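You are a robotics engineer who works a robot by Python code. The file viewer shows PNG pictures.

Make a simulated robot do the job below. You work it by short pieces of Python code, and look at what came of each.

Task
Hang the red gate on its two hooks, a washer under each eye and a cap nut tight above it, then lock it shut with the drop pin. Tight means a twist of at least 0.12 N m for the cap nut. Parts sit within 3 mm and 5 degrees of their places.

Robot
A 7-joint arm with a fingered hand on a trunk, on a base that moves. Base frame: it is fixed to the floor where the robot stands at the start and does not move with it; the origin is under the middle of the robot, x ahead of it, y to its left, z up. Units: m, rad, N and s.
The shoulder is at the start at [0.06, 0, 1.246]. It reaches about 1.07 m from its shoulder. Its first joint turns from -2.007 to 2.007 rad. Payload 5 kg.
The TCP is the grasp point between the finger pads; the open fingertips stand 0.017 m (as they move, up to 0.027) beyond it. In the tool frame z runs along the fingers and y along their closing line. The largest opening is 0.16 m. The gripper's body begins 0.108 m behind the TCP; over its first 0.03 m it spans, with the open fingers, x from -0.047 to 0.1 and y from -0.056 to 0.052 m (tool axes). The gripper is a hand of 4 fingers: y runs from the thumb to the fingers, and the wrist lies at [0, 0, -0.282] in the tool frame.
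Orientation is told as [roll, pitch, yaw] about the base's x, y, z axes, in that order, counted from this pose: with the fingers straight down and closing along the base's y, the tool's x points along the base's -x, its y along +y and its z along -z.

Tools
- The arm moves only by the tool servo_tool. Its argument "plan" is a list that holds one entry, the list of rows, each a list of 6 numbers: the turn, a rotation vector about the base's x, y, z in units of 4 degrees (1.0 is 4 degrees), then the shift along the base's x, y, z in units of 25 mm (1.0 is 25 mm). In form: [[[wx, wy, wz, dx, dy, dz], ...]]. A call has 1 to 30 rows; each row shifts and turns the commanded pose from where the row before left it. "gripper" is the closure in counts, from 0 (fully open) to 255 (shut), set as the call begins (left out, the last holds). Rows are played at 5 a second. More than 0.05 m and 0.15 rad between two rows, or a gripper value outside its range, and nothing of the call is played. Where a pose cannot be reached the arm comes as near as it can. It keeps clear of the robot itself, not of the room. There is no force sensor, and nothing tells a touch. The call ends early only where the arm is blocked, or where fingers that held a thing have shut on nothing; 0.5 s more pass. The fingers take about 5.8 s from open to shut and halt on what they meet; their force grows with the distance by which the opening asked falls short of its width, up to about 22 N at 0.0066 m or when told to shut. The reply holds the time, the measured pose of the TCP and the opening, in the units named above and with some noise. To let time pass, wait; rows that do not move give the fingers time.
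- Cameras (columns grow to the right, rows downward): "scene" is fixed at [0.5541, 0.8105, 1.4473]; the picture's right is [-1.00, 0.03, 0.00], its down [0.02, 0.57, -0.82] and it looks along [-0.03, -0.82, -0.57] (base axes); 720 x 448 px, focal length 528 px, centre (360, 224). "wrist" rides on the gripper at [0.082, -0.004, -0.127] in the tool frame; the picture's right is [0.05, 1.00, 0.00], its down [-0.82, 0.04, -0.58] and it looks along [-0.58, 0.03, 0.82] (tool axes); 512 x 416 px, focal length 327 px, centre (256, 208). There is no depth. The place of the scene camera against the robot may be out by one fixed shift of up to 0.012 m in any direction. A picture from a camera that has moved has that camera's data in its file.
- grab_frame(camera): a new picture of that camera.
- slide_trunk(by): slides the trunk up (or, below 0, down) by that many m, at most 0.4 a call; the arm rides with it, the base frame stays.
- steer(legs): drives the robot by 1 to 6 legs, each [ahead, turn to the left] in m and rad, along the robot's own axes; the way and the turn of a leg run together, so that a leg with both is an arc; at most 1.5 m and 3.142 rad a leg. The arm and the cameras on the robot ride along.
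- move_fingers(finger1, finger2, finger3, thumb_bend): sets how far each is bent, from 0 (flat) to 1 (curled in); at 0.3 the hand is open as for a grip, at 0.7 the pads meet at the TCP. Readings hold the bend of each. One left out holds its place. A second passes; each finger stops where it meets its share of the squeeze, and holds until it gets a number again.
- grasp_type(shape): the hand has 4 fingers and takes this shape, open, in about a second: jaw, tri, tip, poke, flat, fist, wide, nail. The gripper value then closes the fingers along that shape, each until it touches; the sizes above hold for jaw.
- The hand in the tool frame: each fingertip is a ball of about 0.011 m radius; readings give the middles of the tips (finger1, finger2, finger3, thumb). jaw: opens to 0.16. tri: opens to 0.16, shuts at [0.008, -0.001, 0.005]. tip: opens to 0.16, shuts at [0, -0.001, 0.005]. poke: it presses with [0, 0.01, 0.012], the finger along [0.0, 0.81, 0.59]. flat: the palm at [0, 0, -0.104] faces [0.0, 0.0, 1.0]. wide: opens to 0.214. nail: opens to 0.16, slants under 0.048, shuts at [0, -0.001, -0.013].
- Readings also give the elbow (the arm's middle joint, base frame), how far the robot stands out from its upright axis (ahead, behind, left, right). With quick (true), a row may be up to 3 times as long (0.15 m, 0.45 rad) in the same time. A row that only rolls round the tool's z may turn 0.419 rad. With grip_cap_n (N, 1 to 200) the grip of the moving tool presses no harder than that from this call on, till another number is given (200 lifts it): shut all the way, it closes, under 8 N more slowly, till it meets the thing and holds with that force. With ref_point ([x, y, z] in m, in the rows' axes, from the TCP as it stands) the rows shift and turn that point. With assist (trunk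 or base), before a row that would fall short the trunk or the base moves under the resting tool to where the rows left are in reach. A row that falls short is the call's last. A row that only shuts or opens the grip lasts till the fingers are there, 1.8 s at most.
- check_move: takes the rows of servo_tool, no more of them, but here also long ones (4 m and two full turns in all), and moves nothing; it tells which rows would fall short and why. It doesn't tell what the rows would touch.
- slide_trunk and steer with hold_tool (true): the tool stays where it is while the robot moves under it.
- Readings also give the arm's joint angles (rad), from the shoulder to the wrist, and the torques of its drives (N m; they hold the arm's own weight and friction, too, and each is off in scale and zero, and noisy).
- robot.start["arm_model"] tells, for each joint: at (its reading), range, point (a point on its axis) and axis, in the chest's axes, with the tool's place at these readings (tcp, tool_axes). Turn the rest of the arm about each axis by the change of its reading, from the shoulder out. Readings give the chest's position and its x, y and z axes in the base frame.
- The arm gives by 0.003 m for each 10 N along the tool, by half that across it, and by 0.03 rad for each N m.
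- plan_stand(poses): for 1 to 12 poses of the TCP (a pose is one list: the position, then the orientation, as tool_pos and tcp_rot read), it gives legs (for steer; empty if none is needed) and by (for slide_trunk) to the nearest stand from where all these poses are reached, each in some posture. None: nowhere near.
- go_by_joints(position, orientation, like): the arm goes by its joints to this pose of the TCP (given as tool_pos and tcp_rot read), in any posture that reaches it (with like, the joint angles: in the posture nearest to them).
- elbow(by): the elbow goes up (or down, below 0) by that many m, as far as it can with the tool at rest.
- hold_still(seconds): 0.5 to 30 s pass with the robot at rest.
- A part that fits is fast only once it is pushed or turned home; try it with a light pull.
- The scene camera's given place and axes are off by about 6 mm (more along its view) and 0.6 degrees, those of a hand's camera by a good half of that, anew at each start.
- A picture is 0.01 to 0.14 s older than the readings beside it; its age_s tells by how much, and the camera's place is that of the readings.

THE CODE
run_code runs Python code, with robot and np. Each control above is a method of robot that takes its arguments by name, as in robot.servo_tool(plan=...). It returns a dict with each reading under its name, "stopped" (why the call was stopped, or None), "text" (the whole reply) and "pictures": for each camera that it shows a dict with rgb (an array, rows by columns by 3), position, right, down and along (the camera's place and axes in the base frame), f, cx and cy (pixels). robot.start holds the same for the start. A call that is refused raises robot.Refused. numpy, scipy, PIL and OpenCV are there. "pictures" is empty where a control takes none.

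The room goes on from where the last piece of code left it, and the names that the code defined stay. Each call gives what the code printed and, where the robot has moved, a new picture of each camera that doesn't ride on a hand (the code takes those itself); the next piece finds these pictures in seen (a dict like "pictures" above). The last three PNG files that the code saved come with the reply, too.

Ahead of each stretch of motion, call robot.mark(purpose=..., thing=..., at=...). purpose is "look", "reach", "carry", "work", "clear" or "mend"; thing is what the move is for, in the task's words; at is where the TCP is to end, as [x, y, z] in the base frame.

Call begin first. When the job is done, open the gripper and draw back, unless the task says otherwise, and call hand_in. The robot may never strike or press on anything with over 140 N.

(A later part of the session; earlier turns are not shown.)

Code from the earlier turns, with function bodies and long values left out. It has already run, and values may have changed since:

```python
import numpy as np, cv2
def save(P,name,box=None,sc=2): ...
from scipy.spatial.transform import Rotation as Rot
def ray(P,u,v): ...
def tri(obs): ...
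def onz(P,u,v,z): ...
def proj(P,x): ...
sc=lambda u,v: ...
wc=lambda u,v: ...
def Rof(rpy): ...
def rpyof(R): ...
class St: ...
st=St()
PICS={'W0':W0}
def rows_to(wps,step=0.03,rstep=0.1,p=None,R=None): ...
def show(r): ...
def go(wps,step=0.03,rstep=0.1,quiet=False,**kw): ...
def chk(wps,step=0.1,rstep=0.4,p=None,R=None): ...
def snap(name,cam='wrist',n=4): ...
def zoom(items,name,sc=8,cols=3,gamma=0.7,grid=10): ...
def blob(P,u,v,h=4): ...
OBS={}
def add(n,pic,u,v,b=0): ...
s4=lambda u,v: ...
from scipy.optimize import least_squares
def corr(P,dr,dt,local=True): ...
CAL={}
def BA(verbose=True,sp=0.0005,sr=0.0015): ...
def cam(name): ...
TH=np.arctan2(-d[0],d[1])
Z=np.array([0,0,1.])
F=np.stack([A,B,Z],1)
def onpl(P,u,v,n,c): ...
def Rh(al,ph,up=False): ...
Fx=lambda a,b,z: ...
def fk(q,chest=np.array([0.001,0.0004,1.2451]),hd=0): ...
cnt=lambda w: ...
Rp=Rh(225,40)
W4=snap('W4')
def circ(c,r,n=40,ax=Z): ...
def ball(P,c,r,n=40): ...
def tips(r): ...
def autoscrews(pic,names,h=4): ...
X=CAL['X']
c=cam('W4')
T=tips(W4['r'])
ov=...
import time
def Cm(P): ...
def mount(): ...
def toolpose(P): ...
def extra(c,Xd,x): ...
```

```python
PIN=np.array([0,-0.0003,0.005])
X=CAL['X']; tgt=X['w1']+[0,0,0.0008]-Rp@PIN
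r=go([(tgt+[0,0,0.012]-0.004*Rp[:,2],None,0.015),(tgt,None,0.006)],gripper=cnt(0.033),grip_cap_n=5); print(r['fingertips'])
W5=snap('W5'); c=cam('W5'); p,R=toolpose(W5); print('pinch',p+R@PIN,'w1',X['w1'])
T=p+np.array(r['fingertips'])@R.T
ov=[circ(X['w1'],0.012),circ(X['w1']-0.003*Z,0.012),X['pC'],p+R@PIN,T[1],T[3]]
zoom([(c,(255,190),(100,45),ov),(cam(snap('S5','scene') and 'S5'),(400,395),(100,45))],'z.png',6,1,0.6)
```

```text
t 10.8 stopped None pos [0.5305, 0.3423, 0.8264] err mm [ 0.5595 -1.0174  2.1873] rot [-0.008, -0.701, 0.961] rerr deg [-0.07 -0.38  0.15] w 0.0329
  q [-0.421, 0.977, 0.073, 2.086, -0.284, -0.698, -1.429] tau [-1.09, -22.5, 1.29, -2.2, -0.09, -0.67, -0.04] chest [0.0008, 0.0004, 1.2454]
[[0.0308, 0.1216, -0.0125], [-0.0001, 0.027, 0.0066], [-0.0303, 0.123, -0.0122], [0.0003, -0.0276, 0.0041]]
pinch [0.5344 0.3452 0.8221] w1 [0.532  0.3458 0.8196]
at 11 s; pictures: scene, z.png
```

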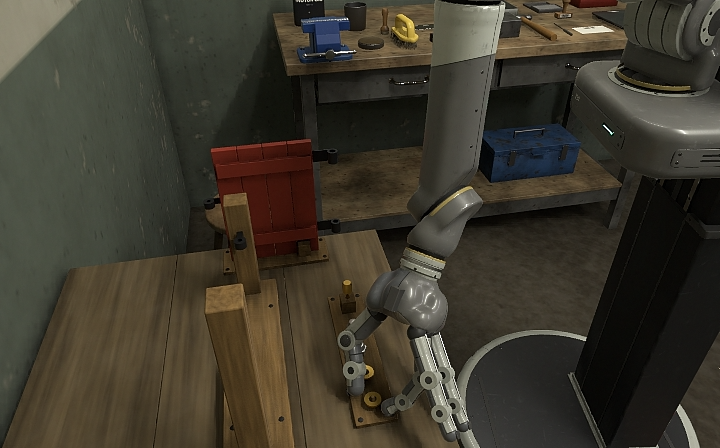

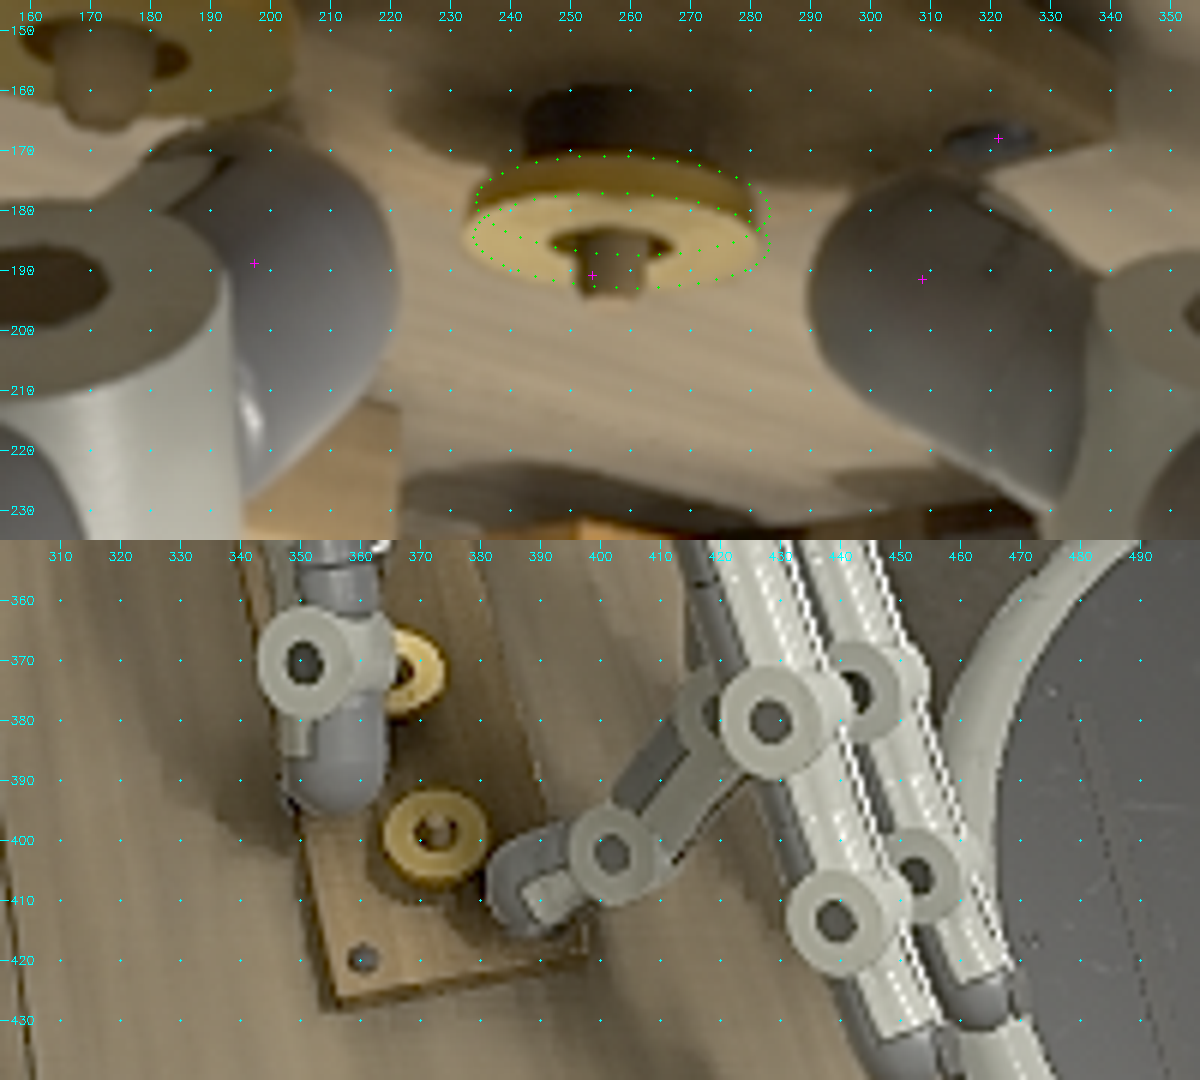

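```python
def kin(r):
    ca=np.array(r['chest axes']); return fk(r['joint angles'],r['chest position'],np.arctan2(ca[0][1],ca[0][0]))
def greg(r):
    p,R,pts,axs=kin(r); cols=[]
    for pt,nj in((pts[3],3),(pts[5],5),(p,7),(pts[4],4)):
        cols.append([np.cross(pt-pts[j],[0,0,9.81])@axs[j] if j<nj else 0 for j in range(7)])
    return np.array(cols).T
def jac(r):
    p,R,pts,axs=kin(r); return np.array([np.r_[np.cross(axs[j],p-pts[j]),axs[j]] for j in range(7)])
FREE=[PICS[n]['r'] for n in('W0','W1','W2','W3','W4')]
G=np.vstack([greg(r) for r in FREE]);y=np.concatenate([r['joint torques'] for r in FREE])
m=np.linalg.lstsq(G[:,:3],y,rcond=None)[0];print(m)
for r in FREE+[st.last]: print((np.array(r['joint torques'])-greg(r)[:,:3]@m).round(2))
print(jac(st.last)[:,2])
```

```text
[3.6061 2.2127 0.765 ]
[-0.13  0.39  0.13  0.66 -0.04  0.01 -0.2 ]
[-0.5  -0.11 -0.58  0.    0.03 -0.1  -0.19]
[ 0.28 -0.35  0.42 -0.31 -0.02 -0.1  -0.2 ]
[-0.48  0.02  0.49 -0.44  0.08 -0.02 -0.24]
[-0.4   0.13  0.76  0.16 -0.28  0.08 -0.06]
[-1.09  2.85 -0.07  1.07 -0.07  0.5  -0.04]
[ 0.     -0.5695  0.0997 -0.2309 -0.0029 -0.1553 -0.    ]
at 11 s; pictures: none, as the robot has not moved
```

```python
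GM={'m':m}
def force(r,ref=None):
    res=np.array(r['joint torques'])-greg(r)[:,:3]@GM['m']
    res-= (np.array(ref['joint torques'])-greg(ref)[:,:3]@GM['m']) if ref is not None else np.array([-.25,0,.25,0,-.03,-.04,-.18])
    w=1/np.array([.35,.35,.45,.35,.12,.1,.08]); J=jac(r)[:,:3]
    return np.linalg.lstsq(-J*w[:,None],res*w,rcond=None)[0].round(1)
print(force(st.last))
rh=np.array([-0.579,-0.815,0])
r=go([(st.p+0.0007*Rp[:,1]+0.0007*rh+0.001*Z,)]+[(st.p+0.0007*Rp[:,1]+0.0007*rh+0.001*Z,)]*4,gripper=255,grip_cap_n=5); print(r['fingertips'],force(r))
def handview(name,ov=[],box=((255,190),(100,45)),sbox=None):
    P=snap('W'+name); c=cam('W'+name); p,R=toolpose(P); S=snap('S'+name,'scene'); cs=cam('S'+name)
    uv=proj(cs,p); uv=(uv[0],min(uv[1],403))
    zoom([(c,*box,ov),(cs,*(sbox or (uv,(100,45))))],'z'+name+'.png',6,1,0.6); return c,p,R
handview('6');
```

```text
[ 0.  -1.1  5.1]
t 12.3 stopped None pos [0.5302, 0.3422, 0.8269] err mm [ 1.2355 -0.9523  1.6873] rot [-0.007, -0.7, 0.96] rerr deg [-0.09 -0.31  0.13] w 0.0179
  q [-0.421, 0.976, 0.073, 2.087, -0.286, -0.698, -1.429] tau [-0.73, -22.76, 1.82, -2.03, -0.36, -0.42, -0.05] chest [0.0011, 0.0004, 1.2453]
[[0.0294, 0.1109, -0.0044], [-0.0002, 0.0173, 0.0061], [-0.0296, 0.1127, -0.0048], [0.0, -0.0234, 0.0037]] [ 1.1 -0.3  4.2]
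at 12 s; pictures: scene, z6.png
```

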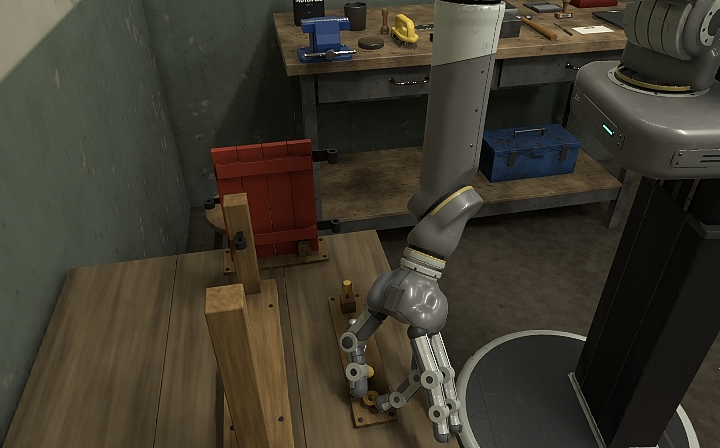

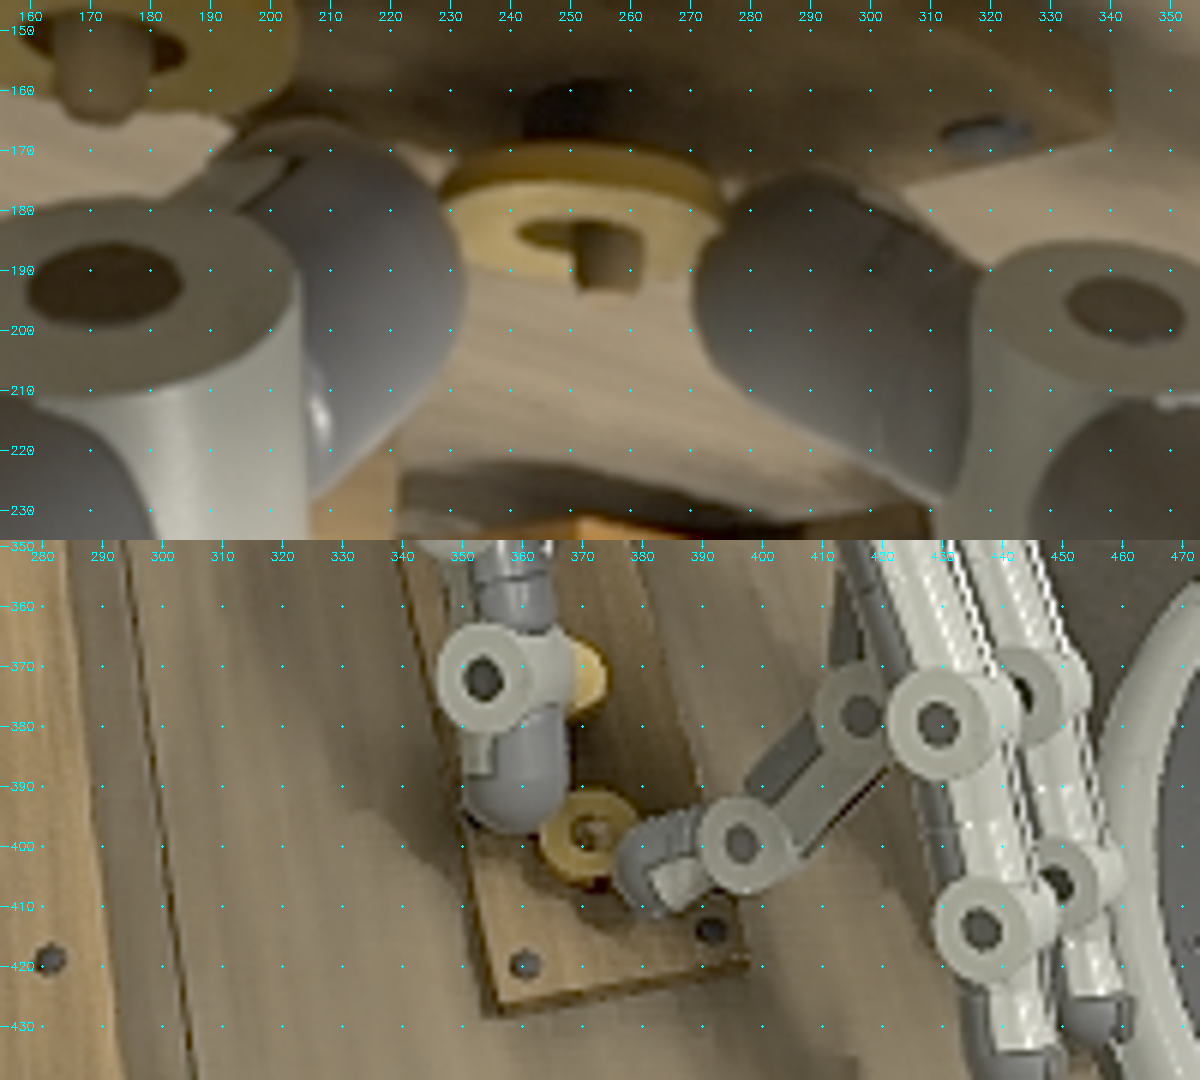

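```python
robot.mark(purpose='carry',thing='washer',at=[0.69,0.372,0.89])
r=go([(st.p+0.006*Z,)],step=0.003); print(r['fingertips'],force(r))
handview('7');
```

```text
t 13.2 stopped None pos [0.529, 0.3421, 0.8327] err mm [ 0.0355 -1.0523  1.4873] rot [-0.003, -0.697, 0.956] rerr deg [-0.13 -0.07  0.05] w 0.0136
  q [-0.417, 0.962, 0.077, 2.096, -0.293, -0.689, -1.424] tau [-0.62, -23.99, 1.6, -2.74, 0.02, -0.94, -0.14] chest [0.0011, 0.0006, 1.2453]
[[0.0303, 0.1015, 0.0014], [0.0001, 0.0122, 0.0043], [-0.0301, 0.1004, 0.001], [-0.0004, -0.0182, 0.003]] [ 0.  -0.4  2.2]
at 13 s; pictures: scene, z7.png
```

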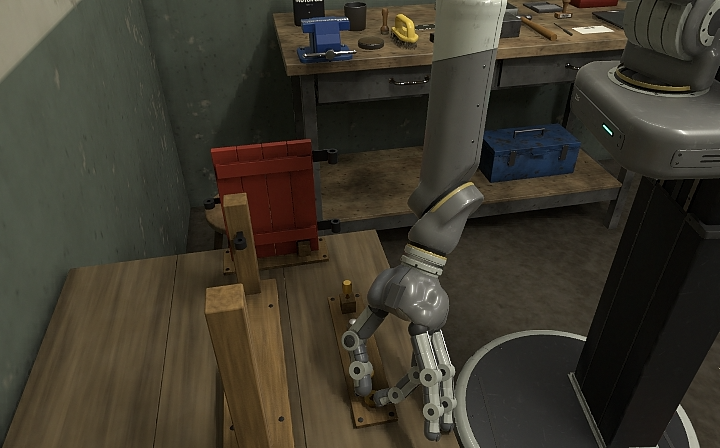

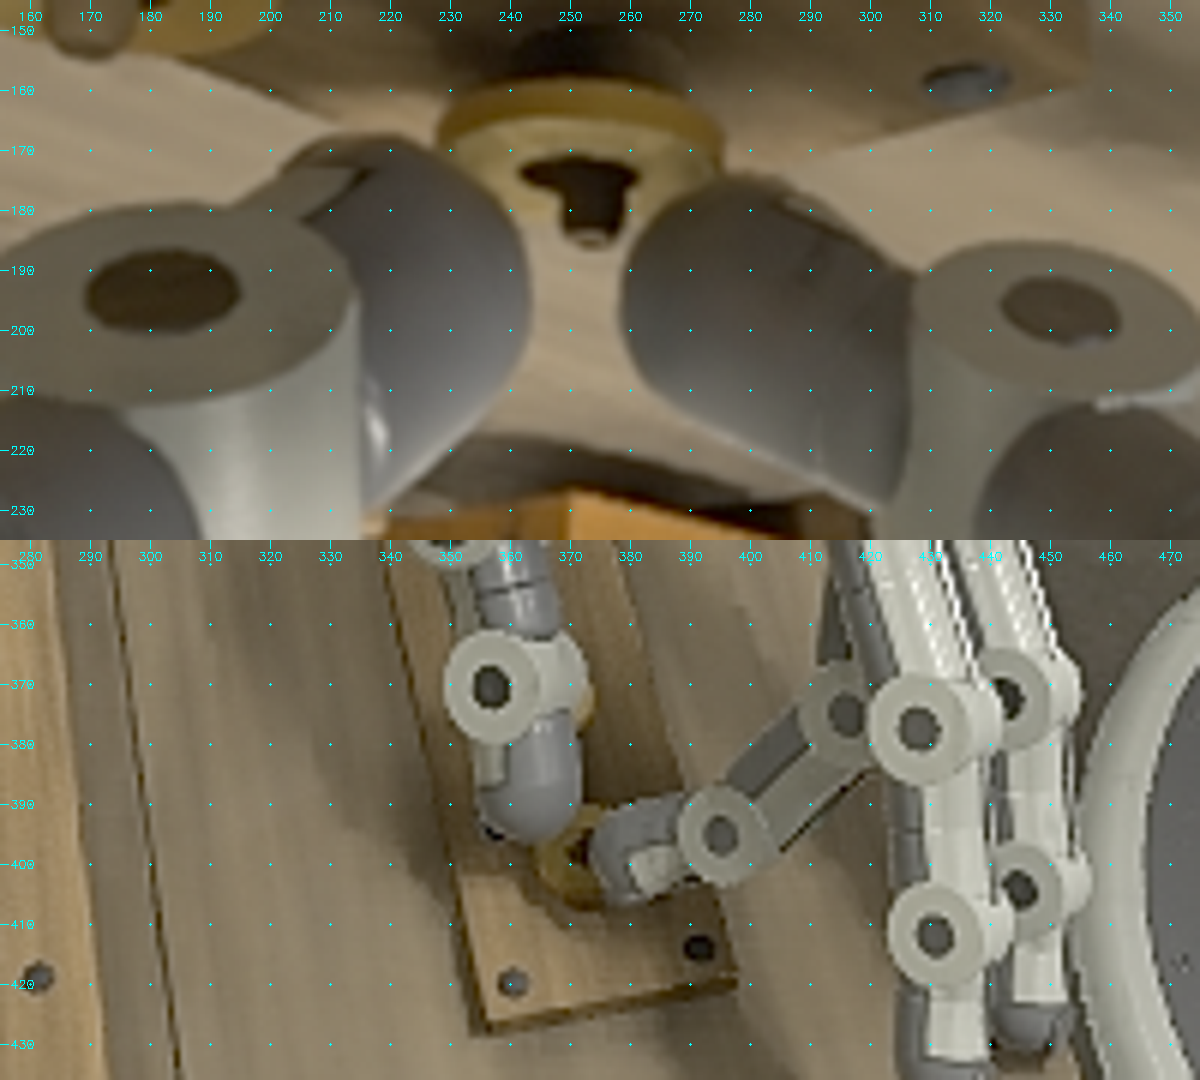

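```python
robot.mark(purpose='mend',thing='washer',at=[0.532,0.346,0.84])
r=go([(st.p+0.022*Z,)],step=0.011,gripper=cnt(0.03))
r=robot.grasp_type(shape='nail'); st.last=r; print(r['fingertips'],r['bend'])
rows=[[0.0]*6]*3
r=robot.servo_tool(plan=[rows],gripper=cnt(0.034),grip_cap_n=20); st.last=r; show(r); print(r['fingertips'],r['bend'],force(r))
handview('8',box=((255,200),(130,70)),sbox=((400,375),(130,70)));
```

```text
t 14.1 stopped None pos [0.5283, 0.3422, 0.8535] err mm [-0.6645 -0.9523  0.2873] rot [-0.005, -0.698, 0.957] rerr deg [-0.13 -0.17  0.04] w 0.0299
  q [-0.412, 0.902, 0.084, 2.126, -0.318, -0.654, -1.412] tau [-1.06, -24.26, 2.0, -3.74, -0.08, -1.09, -0.11] chest [0.0012, 0.0007, 1.2453]
[[0.0301, 0.1255, -0.0143], [0.0001, 0.0892, 0.0069], [-0.0301, 0.1239, -0.0138], [0.0002, -0.0902, 0.0058]] [0.02, 0.31, 0.01, 0.31]
t 18.3 stopped None pos [0.5284, 0.3422, 0.8534] err mm [-0.5645 -0.9523  0.1873] rot [-0.003, -0.698, 0.956] rerr deg [-0.08 -0.1   0.05] w 0.0345
  q [-0.412, 0.902, 0.084, 2.126, -0.318, -0.656, -1.414] tau [-0.62, -24.47, 1.67, -3.33, -0.1, -1.07, -0.06] chest [0.0012, 0.0006, 1.2453]
[[0.0304, 0.1242, -0.0136], [-0.0004, 0.0272, -0.0119], [-0.0299, 0.123, -0.0121], [0.0002, -0.0302, -0.0143]] [0.01, 0.67, 0.02, 0.52] [ 0.5 -0.   0.4]
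at 18 s; pictures: scene, z8.png
```

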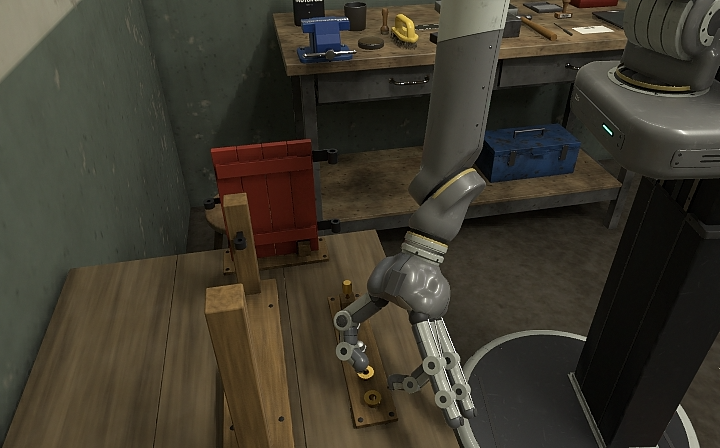

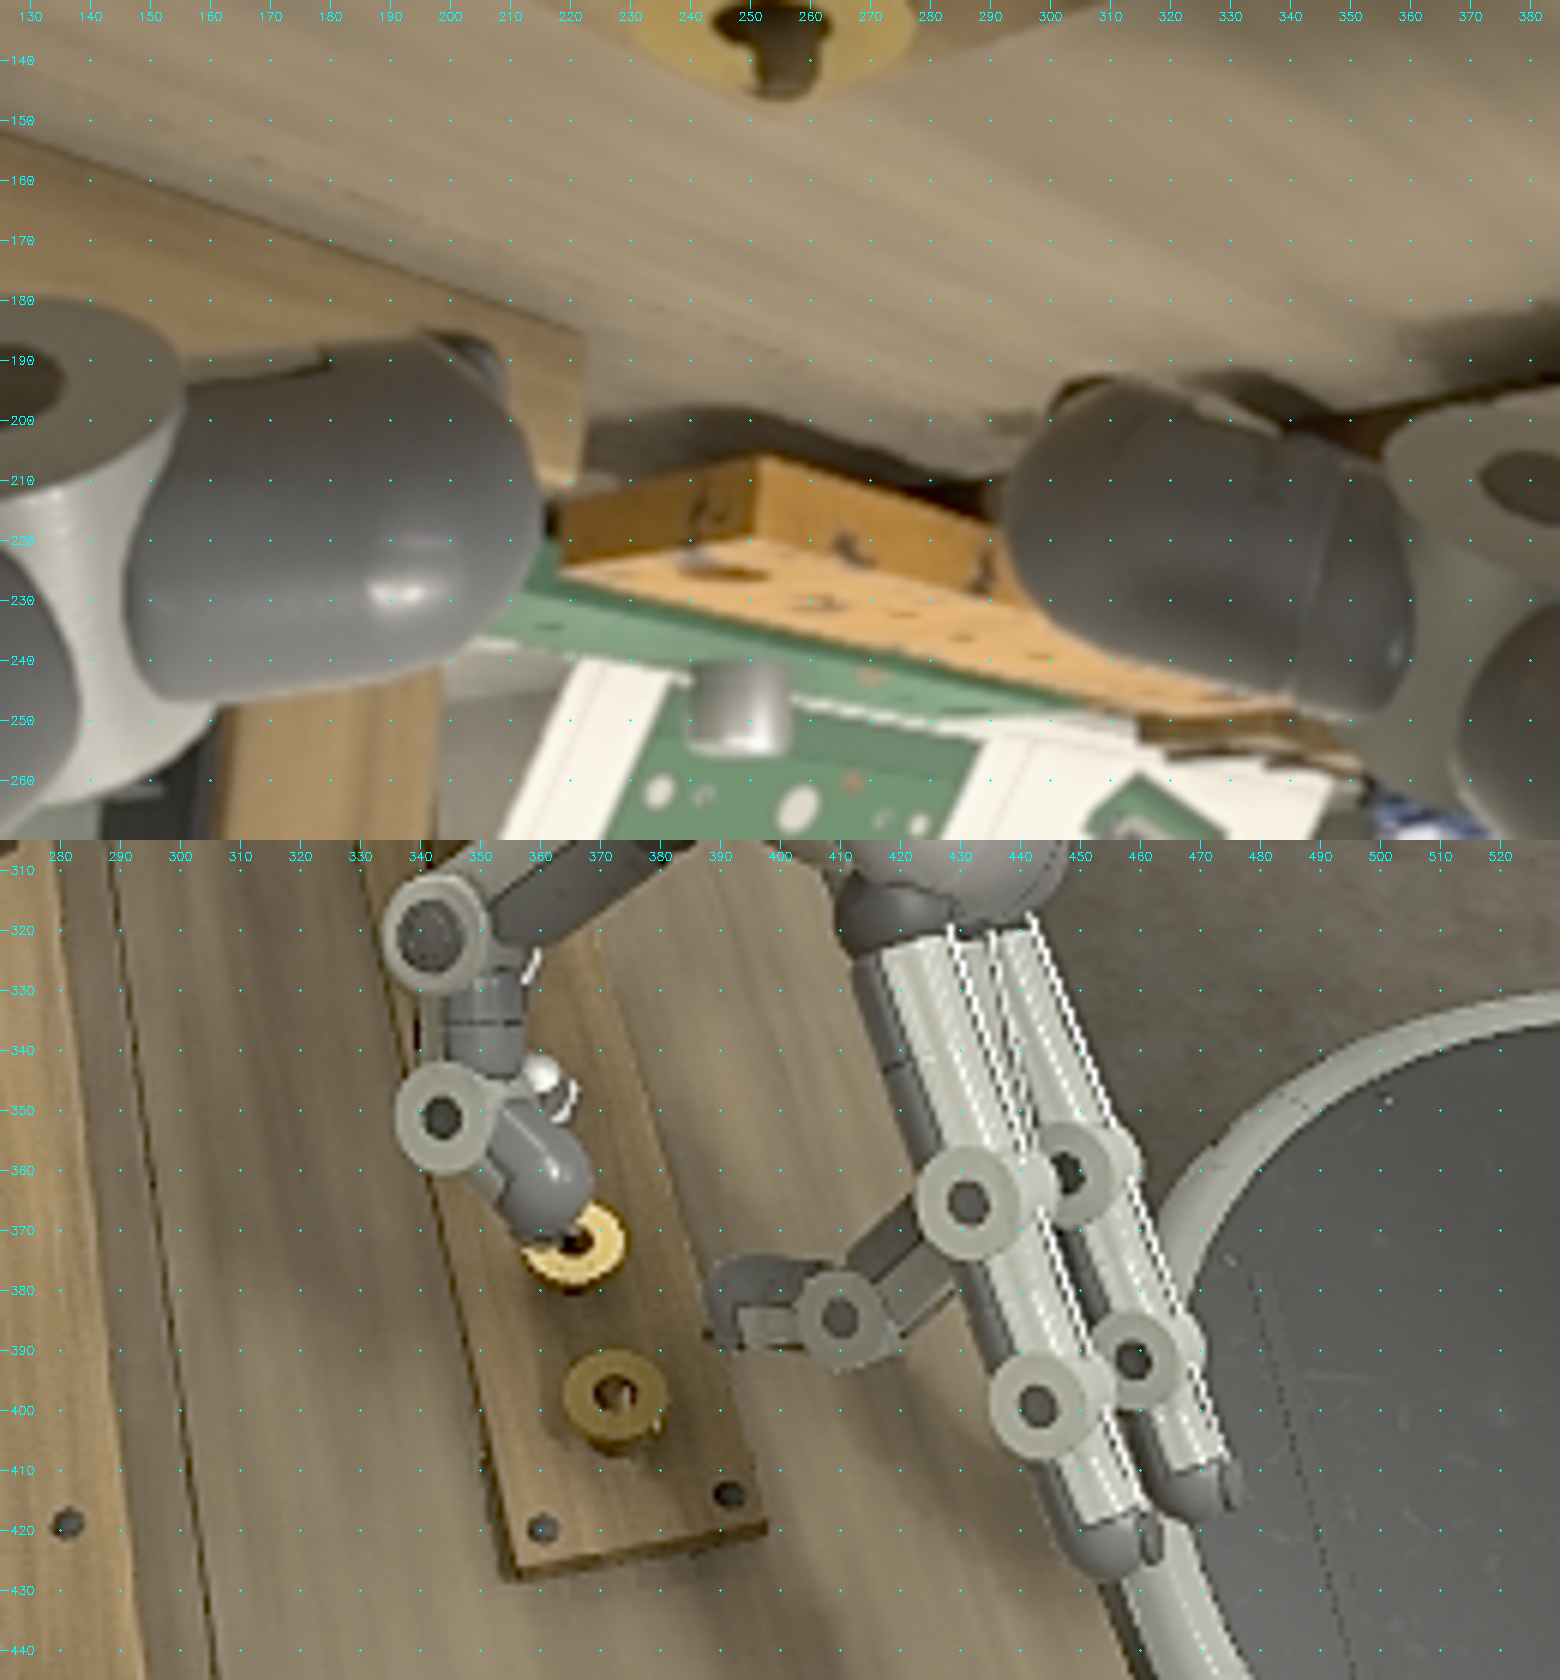

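```python
X=CAL['X'];c4=cam('W4')
def hexa(c,af,ang,n=6):
    t=np.radians(ang)+TH+np.arange(7)*np.pi/3; P=np.stack([np.cos(t),np.sin(t),0*t],1)*af/np.sqrt(3)
    return np.asarray(c)+np.concatenate([np.linspace(P[i],P[i+1],n,endpoint=False) for i in range(6)])
wz=lambda p,z:np.array([p[0],p[1],z])
ov=[circ(wz(X['w1'],0.808),0.007),circ(wz(X['w2'],0.808),0.007),circ(X['n1'],0.0063),hexa(wz(X['n1'],0.819),0.019,0),hexa(wz(X['n1'],0.808),0.019,0),hexa(wz(X['n2'],0.819),0.019,0),hexa(wz(X['n2'],0.808),0.019,0)]
c8=cam('W8');c5=cam('W5')
zoom([(c4,(262,112),(45,35),ov),(c4,(98,30),(45,35),ov),(c8,proj(c8,X['n1']-0.01*Z),(45,45),ov),(cam('S0'),(357,337),(45,35),ov)],'z.png',8,2,0.6)
save(PICS['W8'],'w.png',None,2)
def intool(name,u,v,x):
    p,R=toolpose(PICS[name.replace('S','W')]); return R.T@(onpl(cam(name),u,v,R[:,0],R[:,0]@p+x)-p)
print('thumb DIP',intool('W3',35,189,0.013),intool('W4',151,192,0.013),intool('W7',182,193.5,0.013),intool('S4',354.7,335,-0.013))
print('finger DIP',intool('W4',370,199,0.011),intool('S4',411.3,367.5,-0.011))
print('thumb nail',intool('S4',351,360.5,-0.006),intool('S4',354,360.5,0.006),'finger nail',intool('S4',393,382.5,-0.005),intool('S4',397,382.5,0.005))
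print('nailshape thumb',intool('S8',360,372.5,-0.006),intool('W8',208,189,0.006),'finger',intool('S8',387,387.5,-0.005),intool('W8',301,196,0.005))
```

```text
thumb DIP [ 0.013  -0.0866 -0.0213] [ 0.013  -0.042  -0.0198] [ 0.013  -0.0296 -0.0199] [-0.013  -0.042  -0.0203]
finger DIP [ 0.011   0.0488 -0.015 ] [-0.011   0.0494 -0.0139]
thumb nail [-0.006  -0.0371  0.016 ] [ 0.006  -0.0379  0.0174] finger nail [-0.005   0.0309  0.0167] [0.005 0.033 0.017]
nailshape thumb [-0.006  -0.023  -0.0018] [ 0.006  -0.0212 -0.0046] finger [-0.005   0.0206 -0.0005] [ 0.005   0.0211 -0.0057]
at 18 s; pictures: z.png, w.png
```

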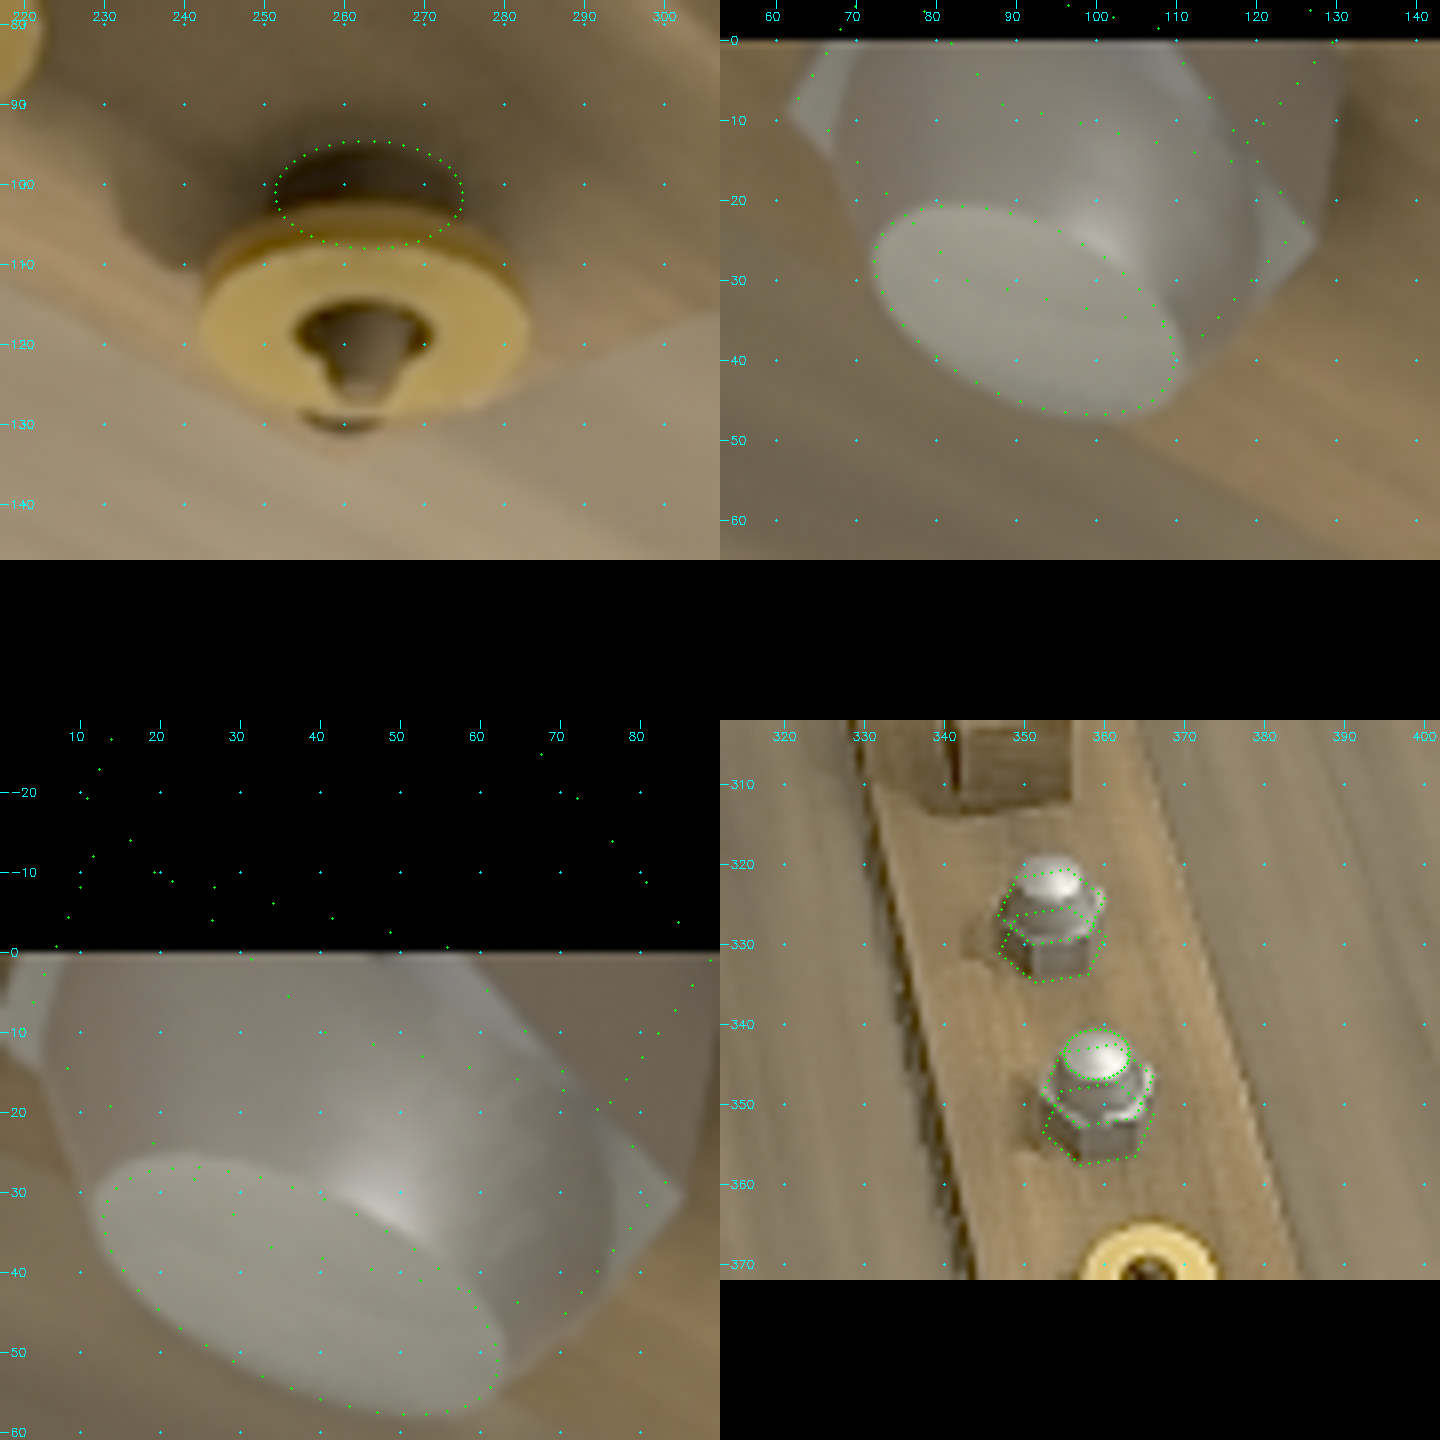

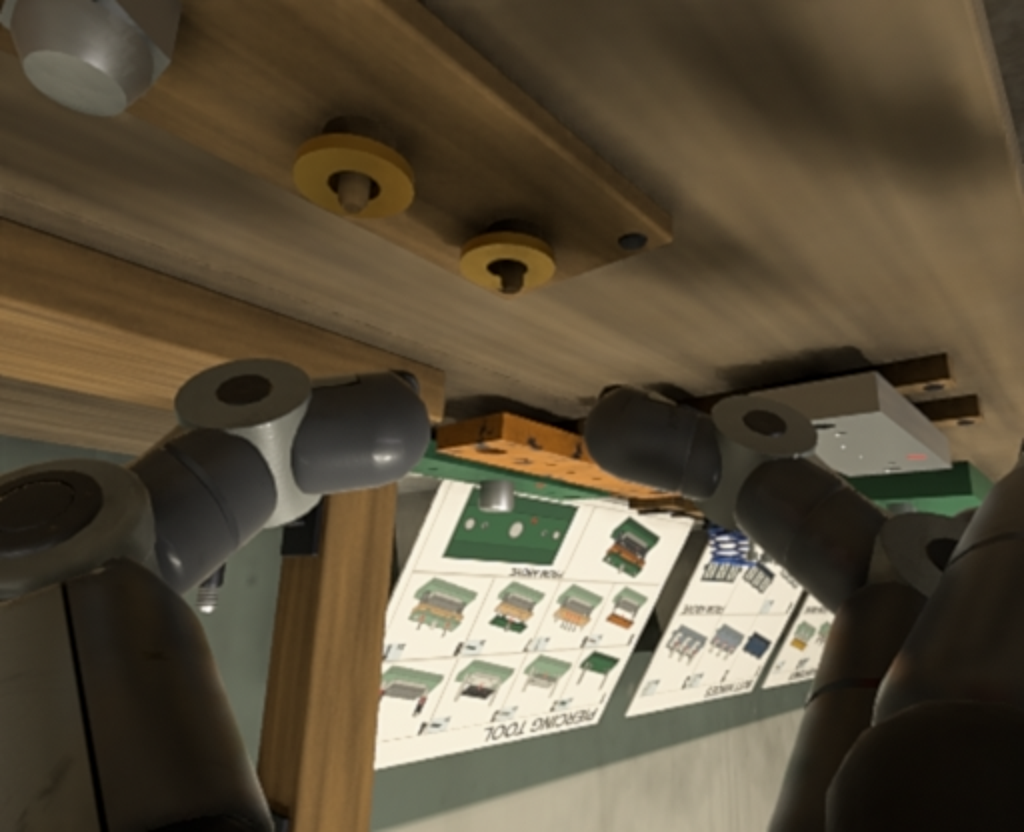

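```python
from scipy.ndimage import map_coordinates,gaussian_filter
def arc(P,c,r,ax,side,n=24,lim=85):
    ax=np.asarray(ax)/np.linalg.norm(ax); e1=P['position']-c; e1=e1-ax*(e1@ax); e1/=np.linalg.norm(e1); e2=np.cross(ax,e1)
    t=np.radians(np.linspace(-lim,lim,n))+(np.pi if side=='far' else 0)
    return c+r*(np.outer(np.cos(t),e1)+np.outer(np.sin(t),e2))
def sides(P,c0,c1,r,n=10):
    ax=(c1-c0)/np.linalg.norm(c1-c0); e1=P['position']-c0; e1=e1-ax*(e1@ax); d=np.linalg.norm(e1); e1/=d; e2=np.cross(ax,e1); k=r/d
    return [np.linspace(c0,c1,n)+r*(k*e1+s*np.sqrt(1-k*k)*e2) for s in(1,-1)]
def fit_edges(Ps,model,x0,sig,srch=(3,2,1.5,1.2),verbose=True):
    Ps=Ps if isinstance(Ps,list) else [Ps]
    ims=[gaussian_filter(np.sqrt(np.asarray(P['rgb'],float)+4),(0.5,0.5,0)) for P in Ps]; x=np.array(x0,float);x0=x.copy();sig=np.array(sig,float)
    for s in srch:
        dat=[]
        for P,im in zip(Ps,ims):
            L=[proj(P,l) for l in model(P,x)];U=np.vstack(L);T=np.vstack([np.gradient(l,axis=0) for l in L]);N=np.c_[-T[:,1],T[:,0]];N/=np.linalg.norm(N,axis=1)[:,None]
            ts=np.arange(-s,s+.01,0.1);Q=U[:,None]+ts[None,:,None]*N[:,None]
            smp=lambda Q:np.stack([map_coordinates(im[...,k],[Q[...,1]-.5,Q[...,0]-.5],order=3,mode='nearest') for k in range(3)],-1)
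            g=np.linalg.norm(smp(Q+.5*N[:,None])-smp(Q-.5*N[:,None]),axis=-1);i=g.argmax(1)
            w=np.clip(g.max(1)/0.6,0,1)*((i>0)&(i<len(ts)-1)); dat.append((U+ts[i][:,None]*N,N,w))
        f=lambda x:np.concatenate([((np.vstack([proj(P,l) for l in model(P,x)])-E)*N).sum(1)*w/0.3 for P,(E,N,w) in zip(Ps,dat)]+[(x-x0)/sig])
        so=least_squares(f,x,loss='cauchy',x_scale=sig);x=so.x
    if verbose: print('fit',x,'med res px',np.median(np.abs(so.fun[:-len(x)][np.concatenate([d[2] for d in dat])>0]))*0.3,'used',np.mean(np.concatenate([d[2] for d in dat])>0).round(2))
    return x
def m_washer(P,x):
    c=x[:3];ax=np.array([x[3],x[4],1.]);ax/=np.linalg.norm(ax)
    return [arc(P,c,.012,ax,'near'),arc(P,c,.012,ax,'far'),arc(P,c-.003*ax,.012,ax,'near'),arc(P,c,.005,ax,'near',10),arc(P,c,.005,ax,'far',10)]
x=fit_edges(c8,m_washer,np.r_[onz(c8,254,132,0.8196),0,0],[.003,.003,.0001,.001,.001]); w1=x[:3]; print(w1@F,X['w1']@F)
fit_edges([c4,c5],m_washer,np.r_[X['w1'],0,0],[.003,.003,.003,.001,.001])
fit_edges([cam('W6')],m_washer,np.r_[onz(cam('W6'),251,184,.8196),0,0],[.003,.003,.003,.1,.1]); p,R=toolpose(PICS['W6']); print(p+np.array(PICS['W6']['r']['fingertips'])@R.T)
cs=cam('S0')
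for n,uv,z in [('table edge',(376,230),.802),('table edge',(461,447),.802),('board',s4(912,1196),.8082),('board',s4(744,1226),.8082)]: print(n,onz(cs,*uv,z)@F)
print(tri([(cs,375.6,229.3),(cam('W0'),322.7,44),(cam('W1'),249/2.5,98/2.5)]))
print('board corner',onz(c4,830/2.5,259/2.5,.8082)@F,onz(c4,260,135,.8082)@F)
zoom([(c8,(254,130),(45,30),m_washer(c8,x))],'z.png',8,2,0.6)
```

```text
fit [ 0.5296  0.3413  0.8214 -0.0001 -0.0002] med res px 0.11963877171846514 used 0.86
[0.5792 0.2481 0.8214] [0.5823 0.2521 0.8196]
fit [ 0.5317  0.3446  0.8202 -0.0004 -0.0006] med res px 0.27656099429231124 used 0.88
fit [ 0.5339  0.3434  0.8199  0.0096 -0.0421] med res px 0.19438115105212198 used 0.83
[[0.4268 0.386  0.8102]
 [0.5202 0.356  0.8218]
 [0.4511 0.4238 0.8485]
 [0.5524 0.3311 0.8237]]
table edge [ 0.481  -0.1652  0.802 ]
table edge [0.4815 0.3373 0.802 ]
board [0.5535 0.283  0.8082]
board [0.6125 0.2823 0.8082]
(array([ 0.5026, -0.0872,  0.7995]), array([0.0009, 0.0013, 0.0018]))
board corner [0.552  0.28   0.8082] [0.6116 0.282  0.8082]
at 18 s; pictures: z.png
```

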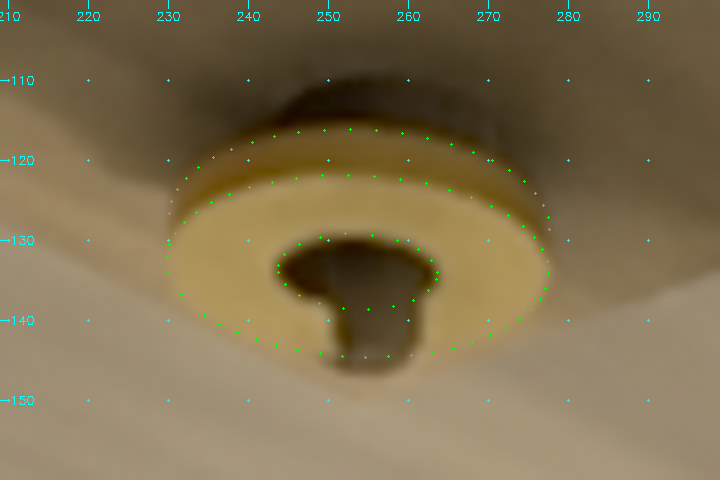

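```python
def fit_edges(Ps,model,x0,sig,srch=(3,2,1.5,1.2),verbose=True):
    Ps=Ps if isinstance(Ps,list) else [Ps]
    ims=[gaussian_filter(np.asarray(P['rgb'],float),(0.5,0.5,0)) for P in Ps]; x=np.array(x0,float);x0=x.copy();sig=np.array(sig,float)
    for s in srch:
        dat=[]
        for P,im in zip(Ps,ims):
            L=[proj(P,l) for l in model(P,x)];U=np.vstack(L);T=np.vstack([np.gradient(l,axis=0) for l in L]);N=np.c_[-T[:,1],T[:,0]];N/=np.linalg.norm(N,axis=1)[:,None]
            ts=np.arange(-s,s+.01,0.1);Q=U[:,None]+ts[None,:,None]*N[:,None]
            smp=lambda Q:np.stack([map_coordinates(im[...,k],[Q[...,1]-.5,Q[...,0]-.5],order=3,mode='nearest') for k in range(3)],-1)
            g=np.linalg.norm(smp(Q+.5*N[:,None])-smp(Q-.5*N[:,None]),axis=-1);i=g.argmax(1)
            w=np.clip(g.max(1)/10,0,1)*((i>0)&(i<len(ts)-1)); dat.append((U+ts[i][:,None]*N,N,w))
        res=lambda x:np.concatenate([((np.vstack([proj(P,l) for l in model(P,x)])-E)*N).sum(1) for P,(E,N,w) in zip(Ps,dat)])
        w0=np.concatenate([d[2] for d in dat]);w=w0
        for k in range(4):
            x=least_squares(lambda x:np.r_[res(x)*w/0.6,(x-x0)/sig],x,x_scale=sig).x; w=w0/np.sqrt(1+(res(x)/0.4)**2)
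    if verbose: print('fit',x,'med res px',np.median(np.abs(res(x))[w0>0]).round(2),'used',np.mean(w0>0).round(2))
    return x
x=fit_edges(c8,m_washer,np.r_[onz(c8,254,134,0.8198),0,0],[.003,.003,.00003,.001,.001]); w1=x[:3]; print(w1@F)
PN=np.array([0,-0.0008,-0.0131]); Rp=Rh(255,38)
tgt=wz(w1,0.8214)-Rp@PN
robot.mark(purpose='mend',thing='washer',at=list(tgt))
r=go([(tgt+0.016*Z,Rp,0.015),(tgt+0.004*Z,None,0.006),(tgt,None,0.002)],rstep=0.09); print(r['fingertips'],force(r))
c,p,R=handview('9',box=((255,210),(100,45))); print('pinch',p+R@PN)
x=fit_edges(c,m_washer,np.r_[w1,0,0],[.001,.001,.001,.001,.001]); print('washer-pinch',(x[:3]-p-R@PN))
```

```text
fit [ 0.5312  0.3436  0.8198 -0.0001 -0.0001] med res px 0.28 used 0.91
[0.5811 0.2501 0.8198]
t 20.6 stopped None pos [0.531, 0.3516, 0.8119] err mm [-0.1625 -0.1399  0.8229] rot [0.004, -0.663, 1.474] rerr deg [ 0.    0.18 -0.02] w 0.0345
  q [-0.18, 1.07, 0.222, 1.847, -1.415, -0.49, -1.068] tau [-0.16, -27.06, 3.79, -4.13, 0.2, -0.8, -0.14] chest [-0.0002, 0.0002, 1.2475]
[[0.0304, 0.1242, -0.0136], [-0.0004, 0.0272, -0.0119], [-0.0299, 0.123, -0.0121], [-0.0002, -0.0296, -0.0138]] [-0.4  0.3  0.6]
pinch [0.5321 0.3436 0.8217]
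fit [ 0.5319  0.3434  0.8207  0.     -0.0002] med res px 0.21 used 0.95
washer-pinch [-0.0002 -0.0002 -0.001 ]
at 21 s; pictures: scene, z9.png
```

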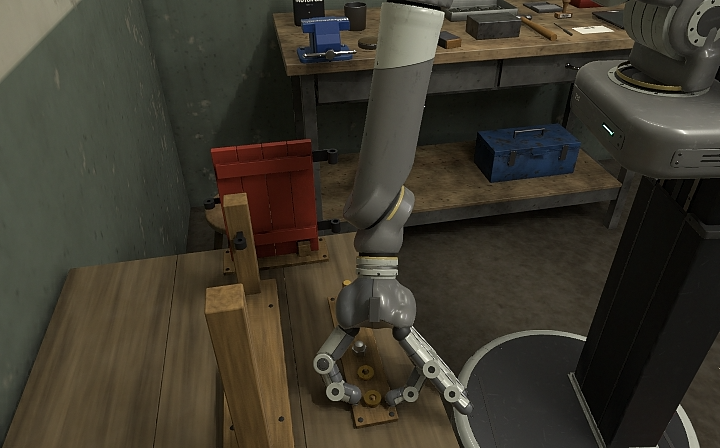

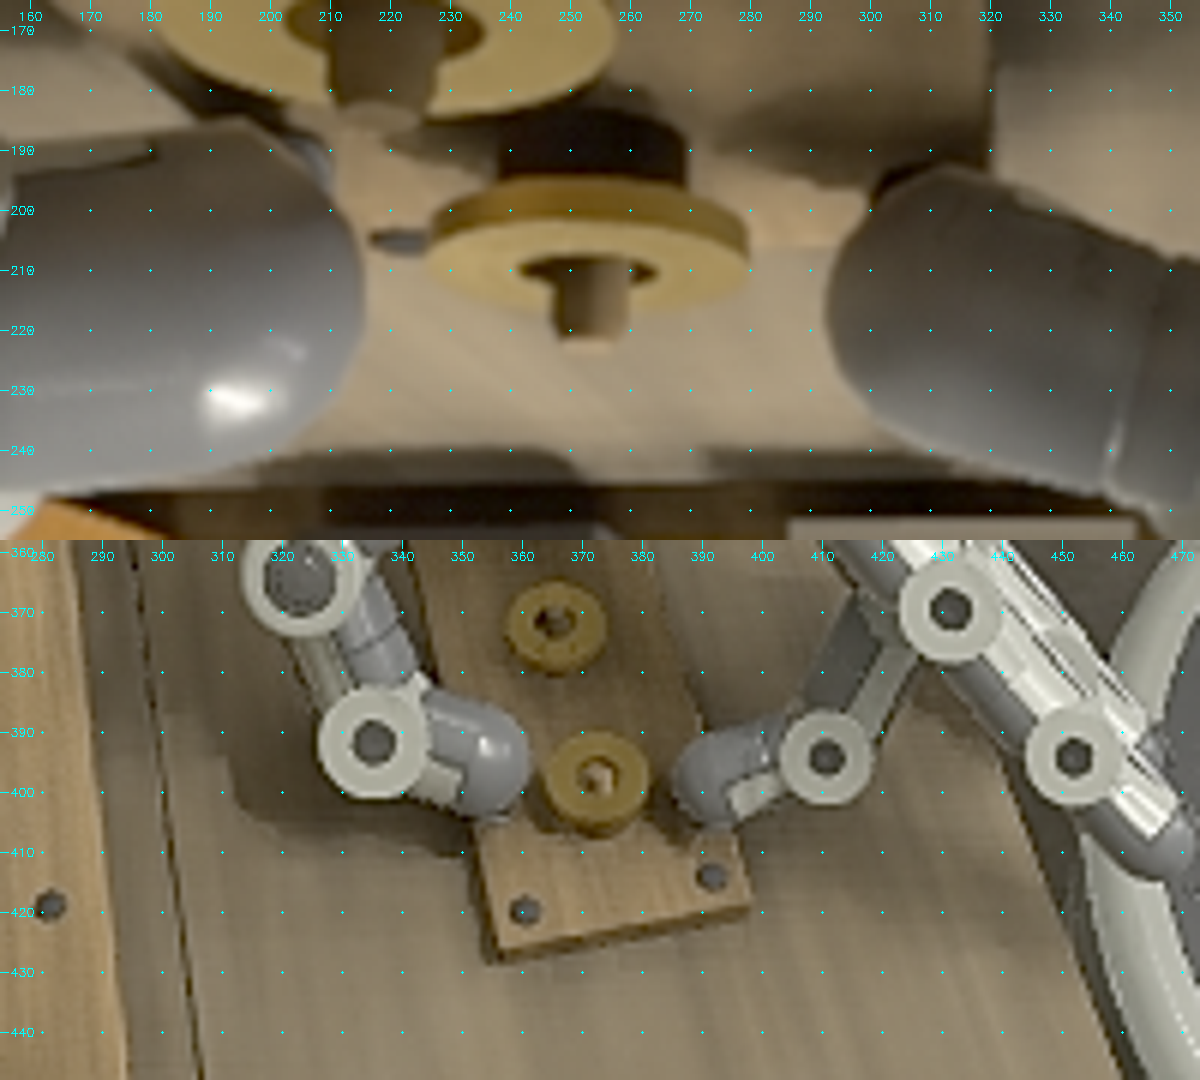

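```python
ref=st.last
r=go([(st.p-0.002*Z,)],step=0.001); print(r['fingertips'],force(r),force(r,ref))
c,p,R=handview('10',box=((255,210),(100,45))); print('pinch',p+R@PN)
x=fit_edges(c,m_washer,np.r_[x[:3],0,0],[.001,.001,.001,.001,.001]); print('washer-pinch',(x[:3]-p-R@PN))
```

```text
t 21.1 stopped None pos [0.5315, 0.3516, 0.8115] err mm [ 0.3375 -0.1399  2.4229] rot [0.002, -0.663, 1.476] rerr deg [-0.    0.09  0.03] w 0.0345
  q [-0.18, 1.07, 0.222, 1.845, -1.412, -0.489, -1.073] tau [-0.98, -25.04, 3.04, -3.86, 0.08, -0.56, -0.05] chest [-0.0003, 0.0001, 1.2475]
[[0.0304, 0.1242, -0.0136], [-0.0004, 0.0272, -0.0119], [-0.0299, 0.123, -0.0121], [-0.0002, -0.0296, -0.0138]] [-0.5 -1.1  4.6] [-0.1 -1.4  4.1]
pinch [0.5326 0.3436 0.8214]
fit [ 0.532   0.3431  0.8208 -0.     -0.0002] med res px 0.2 used 0.93
washer-pinch [-0.0007 -0.0005 -0.0006]
at 21 s; pictures: scene, z10.png
```

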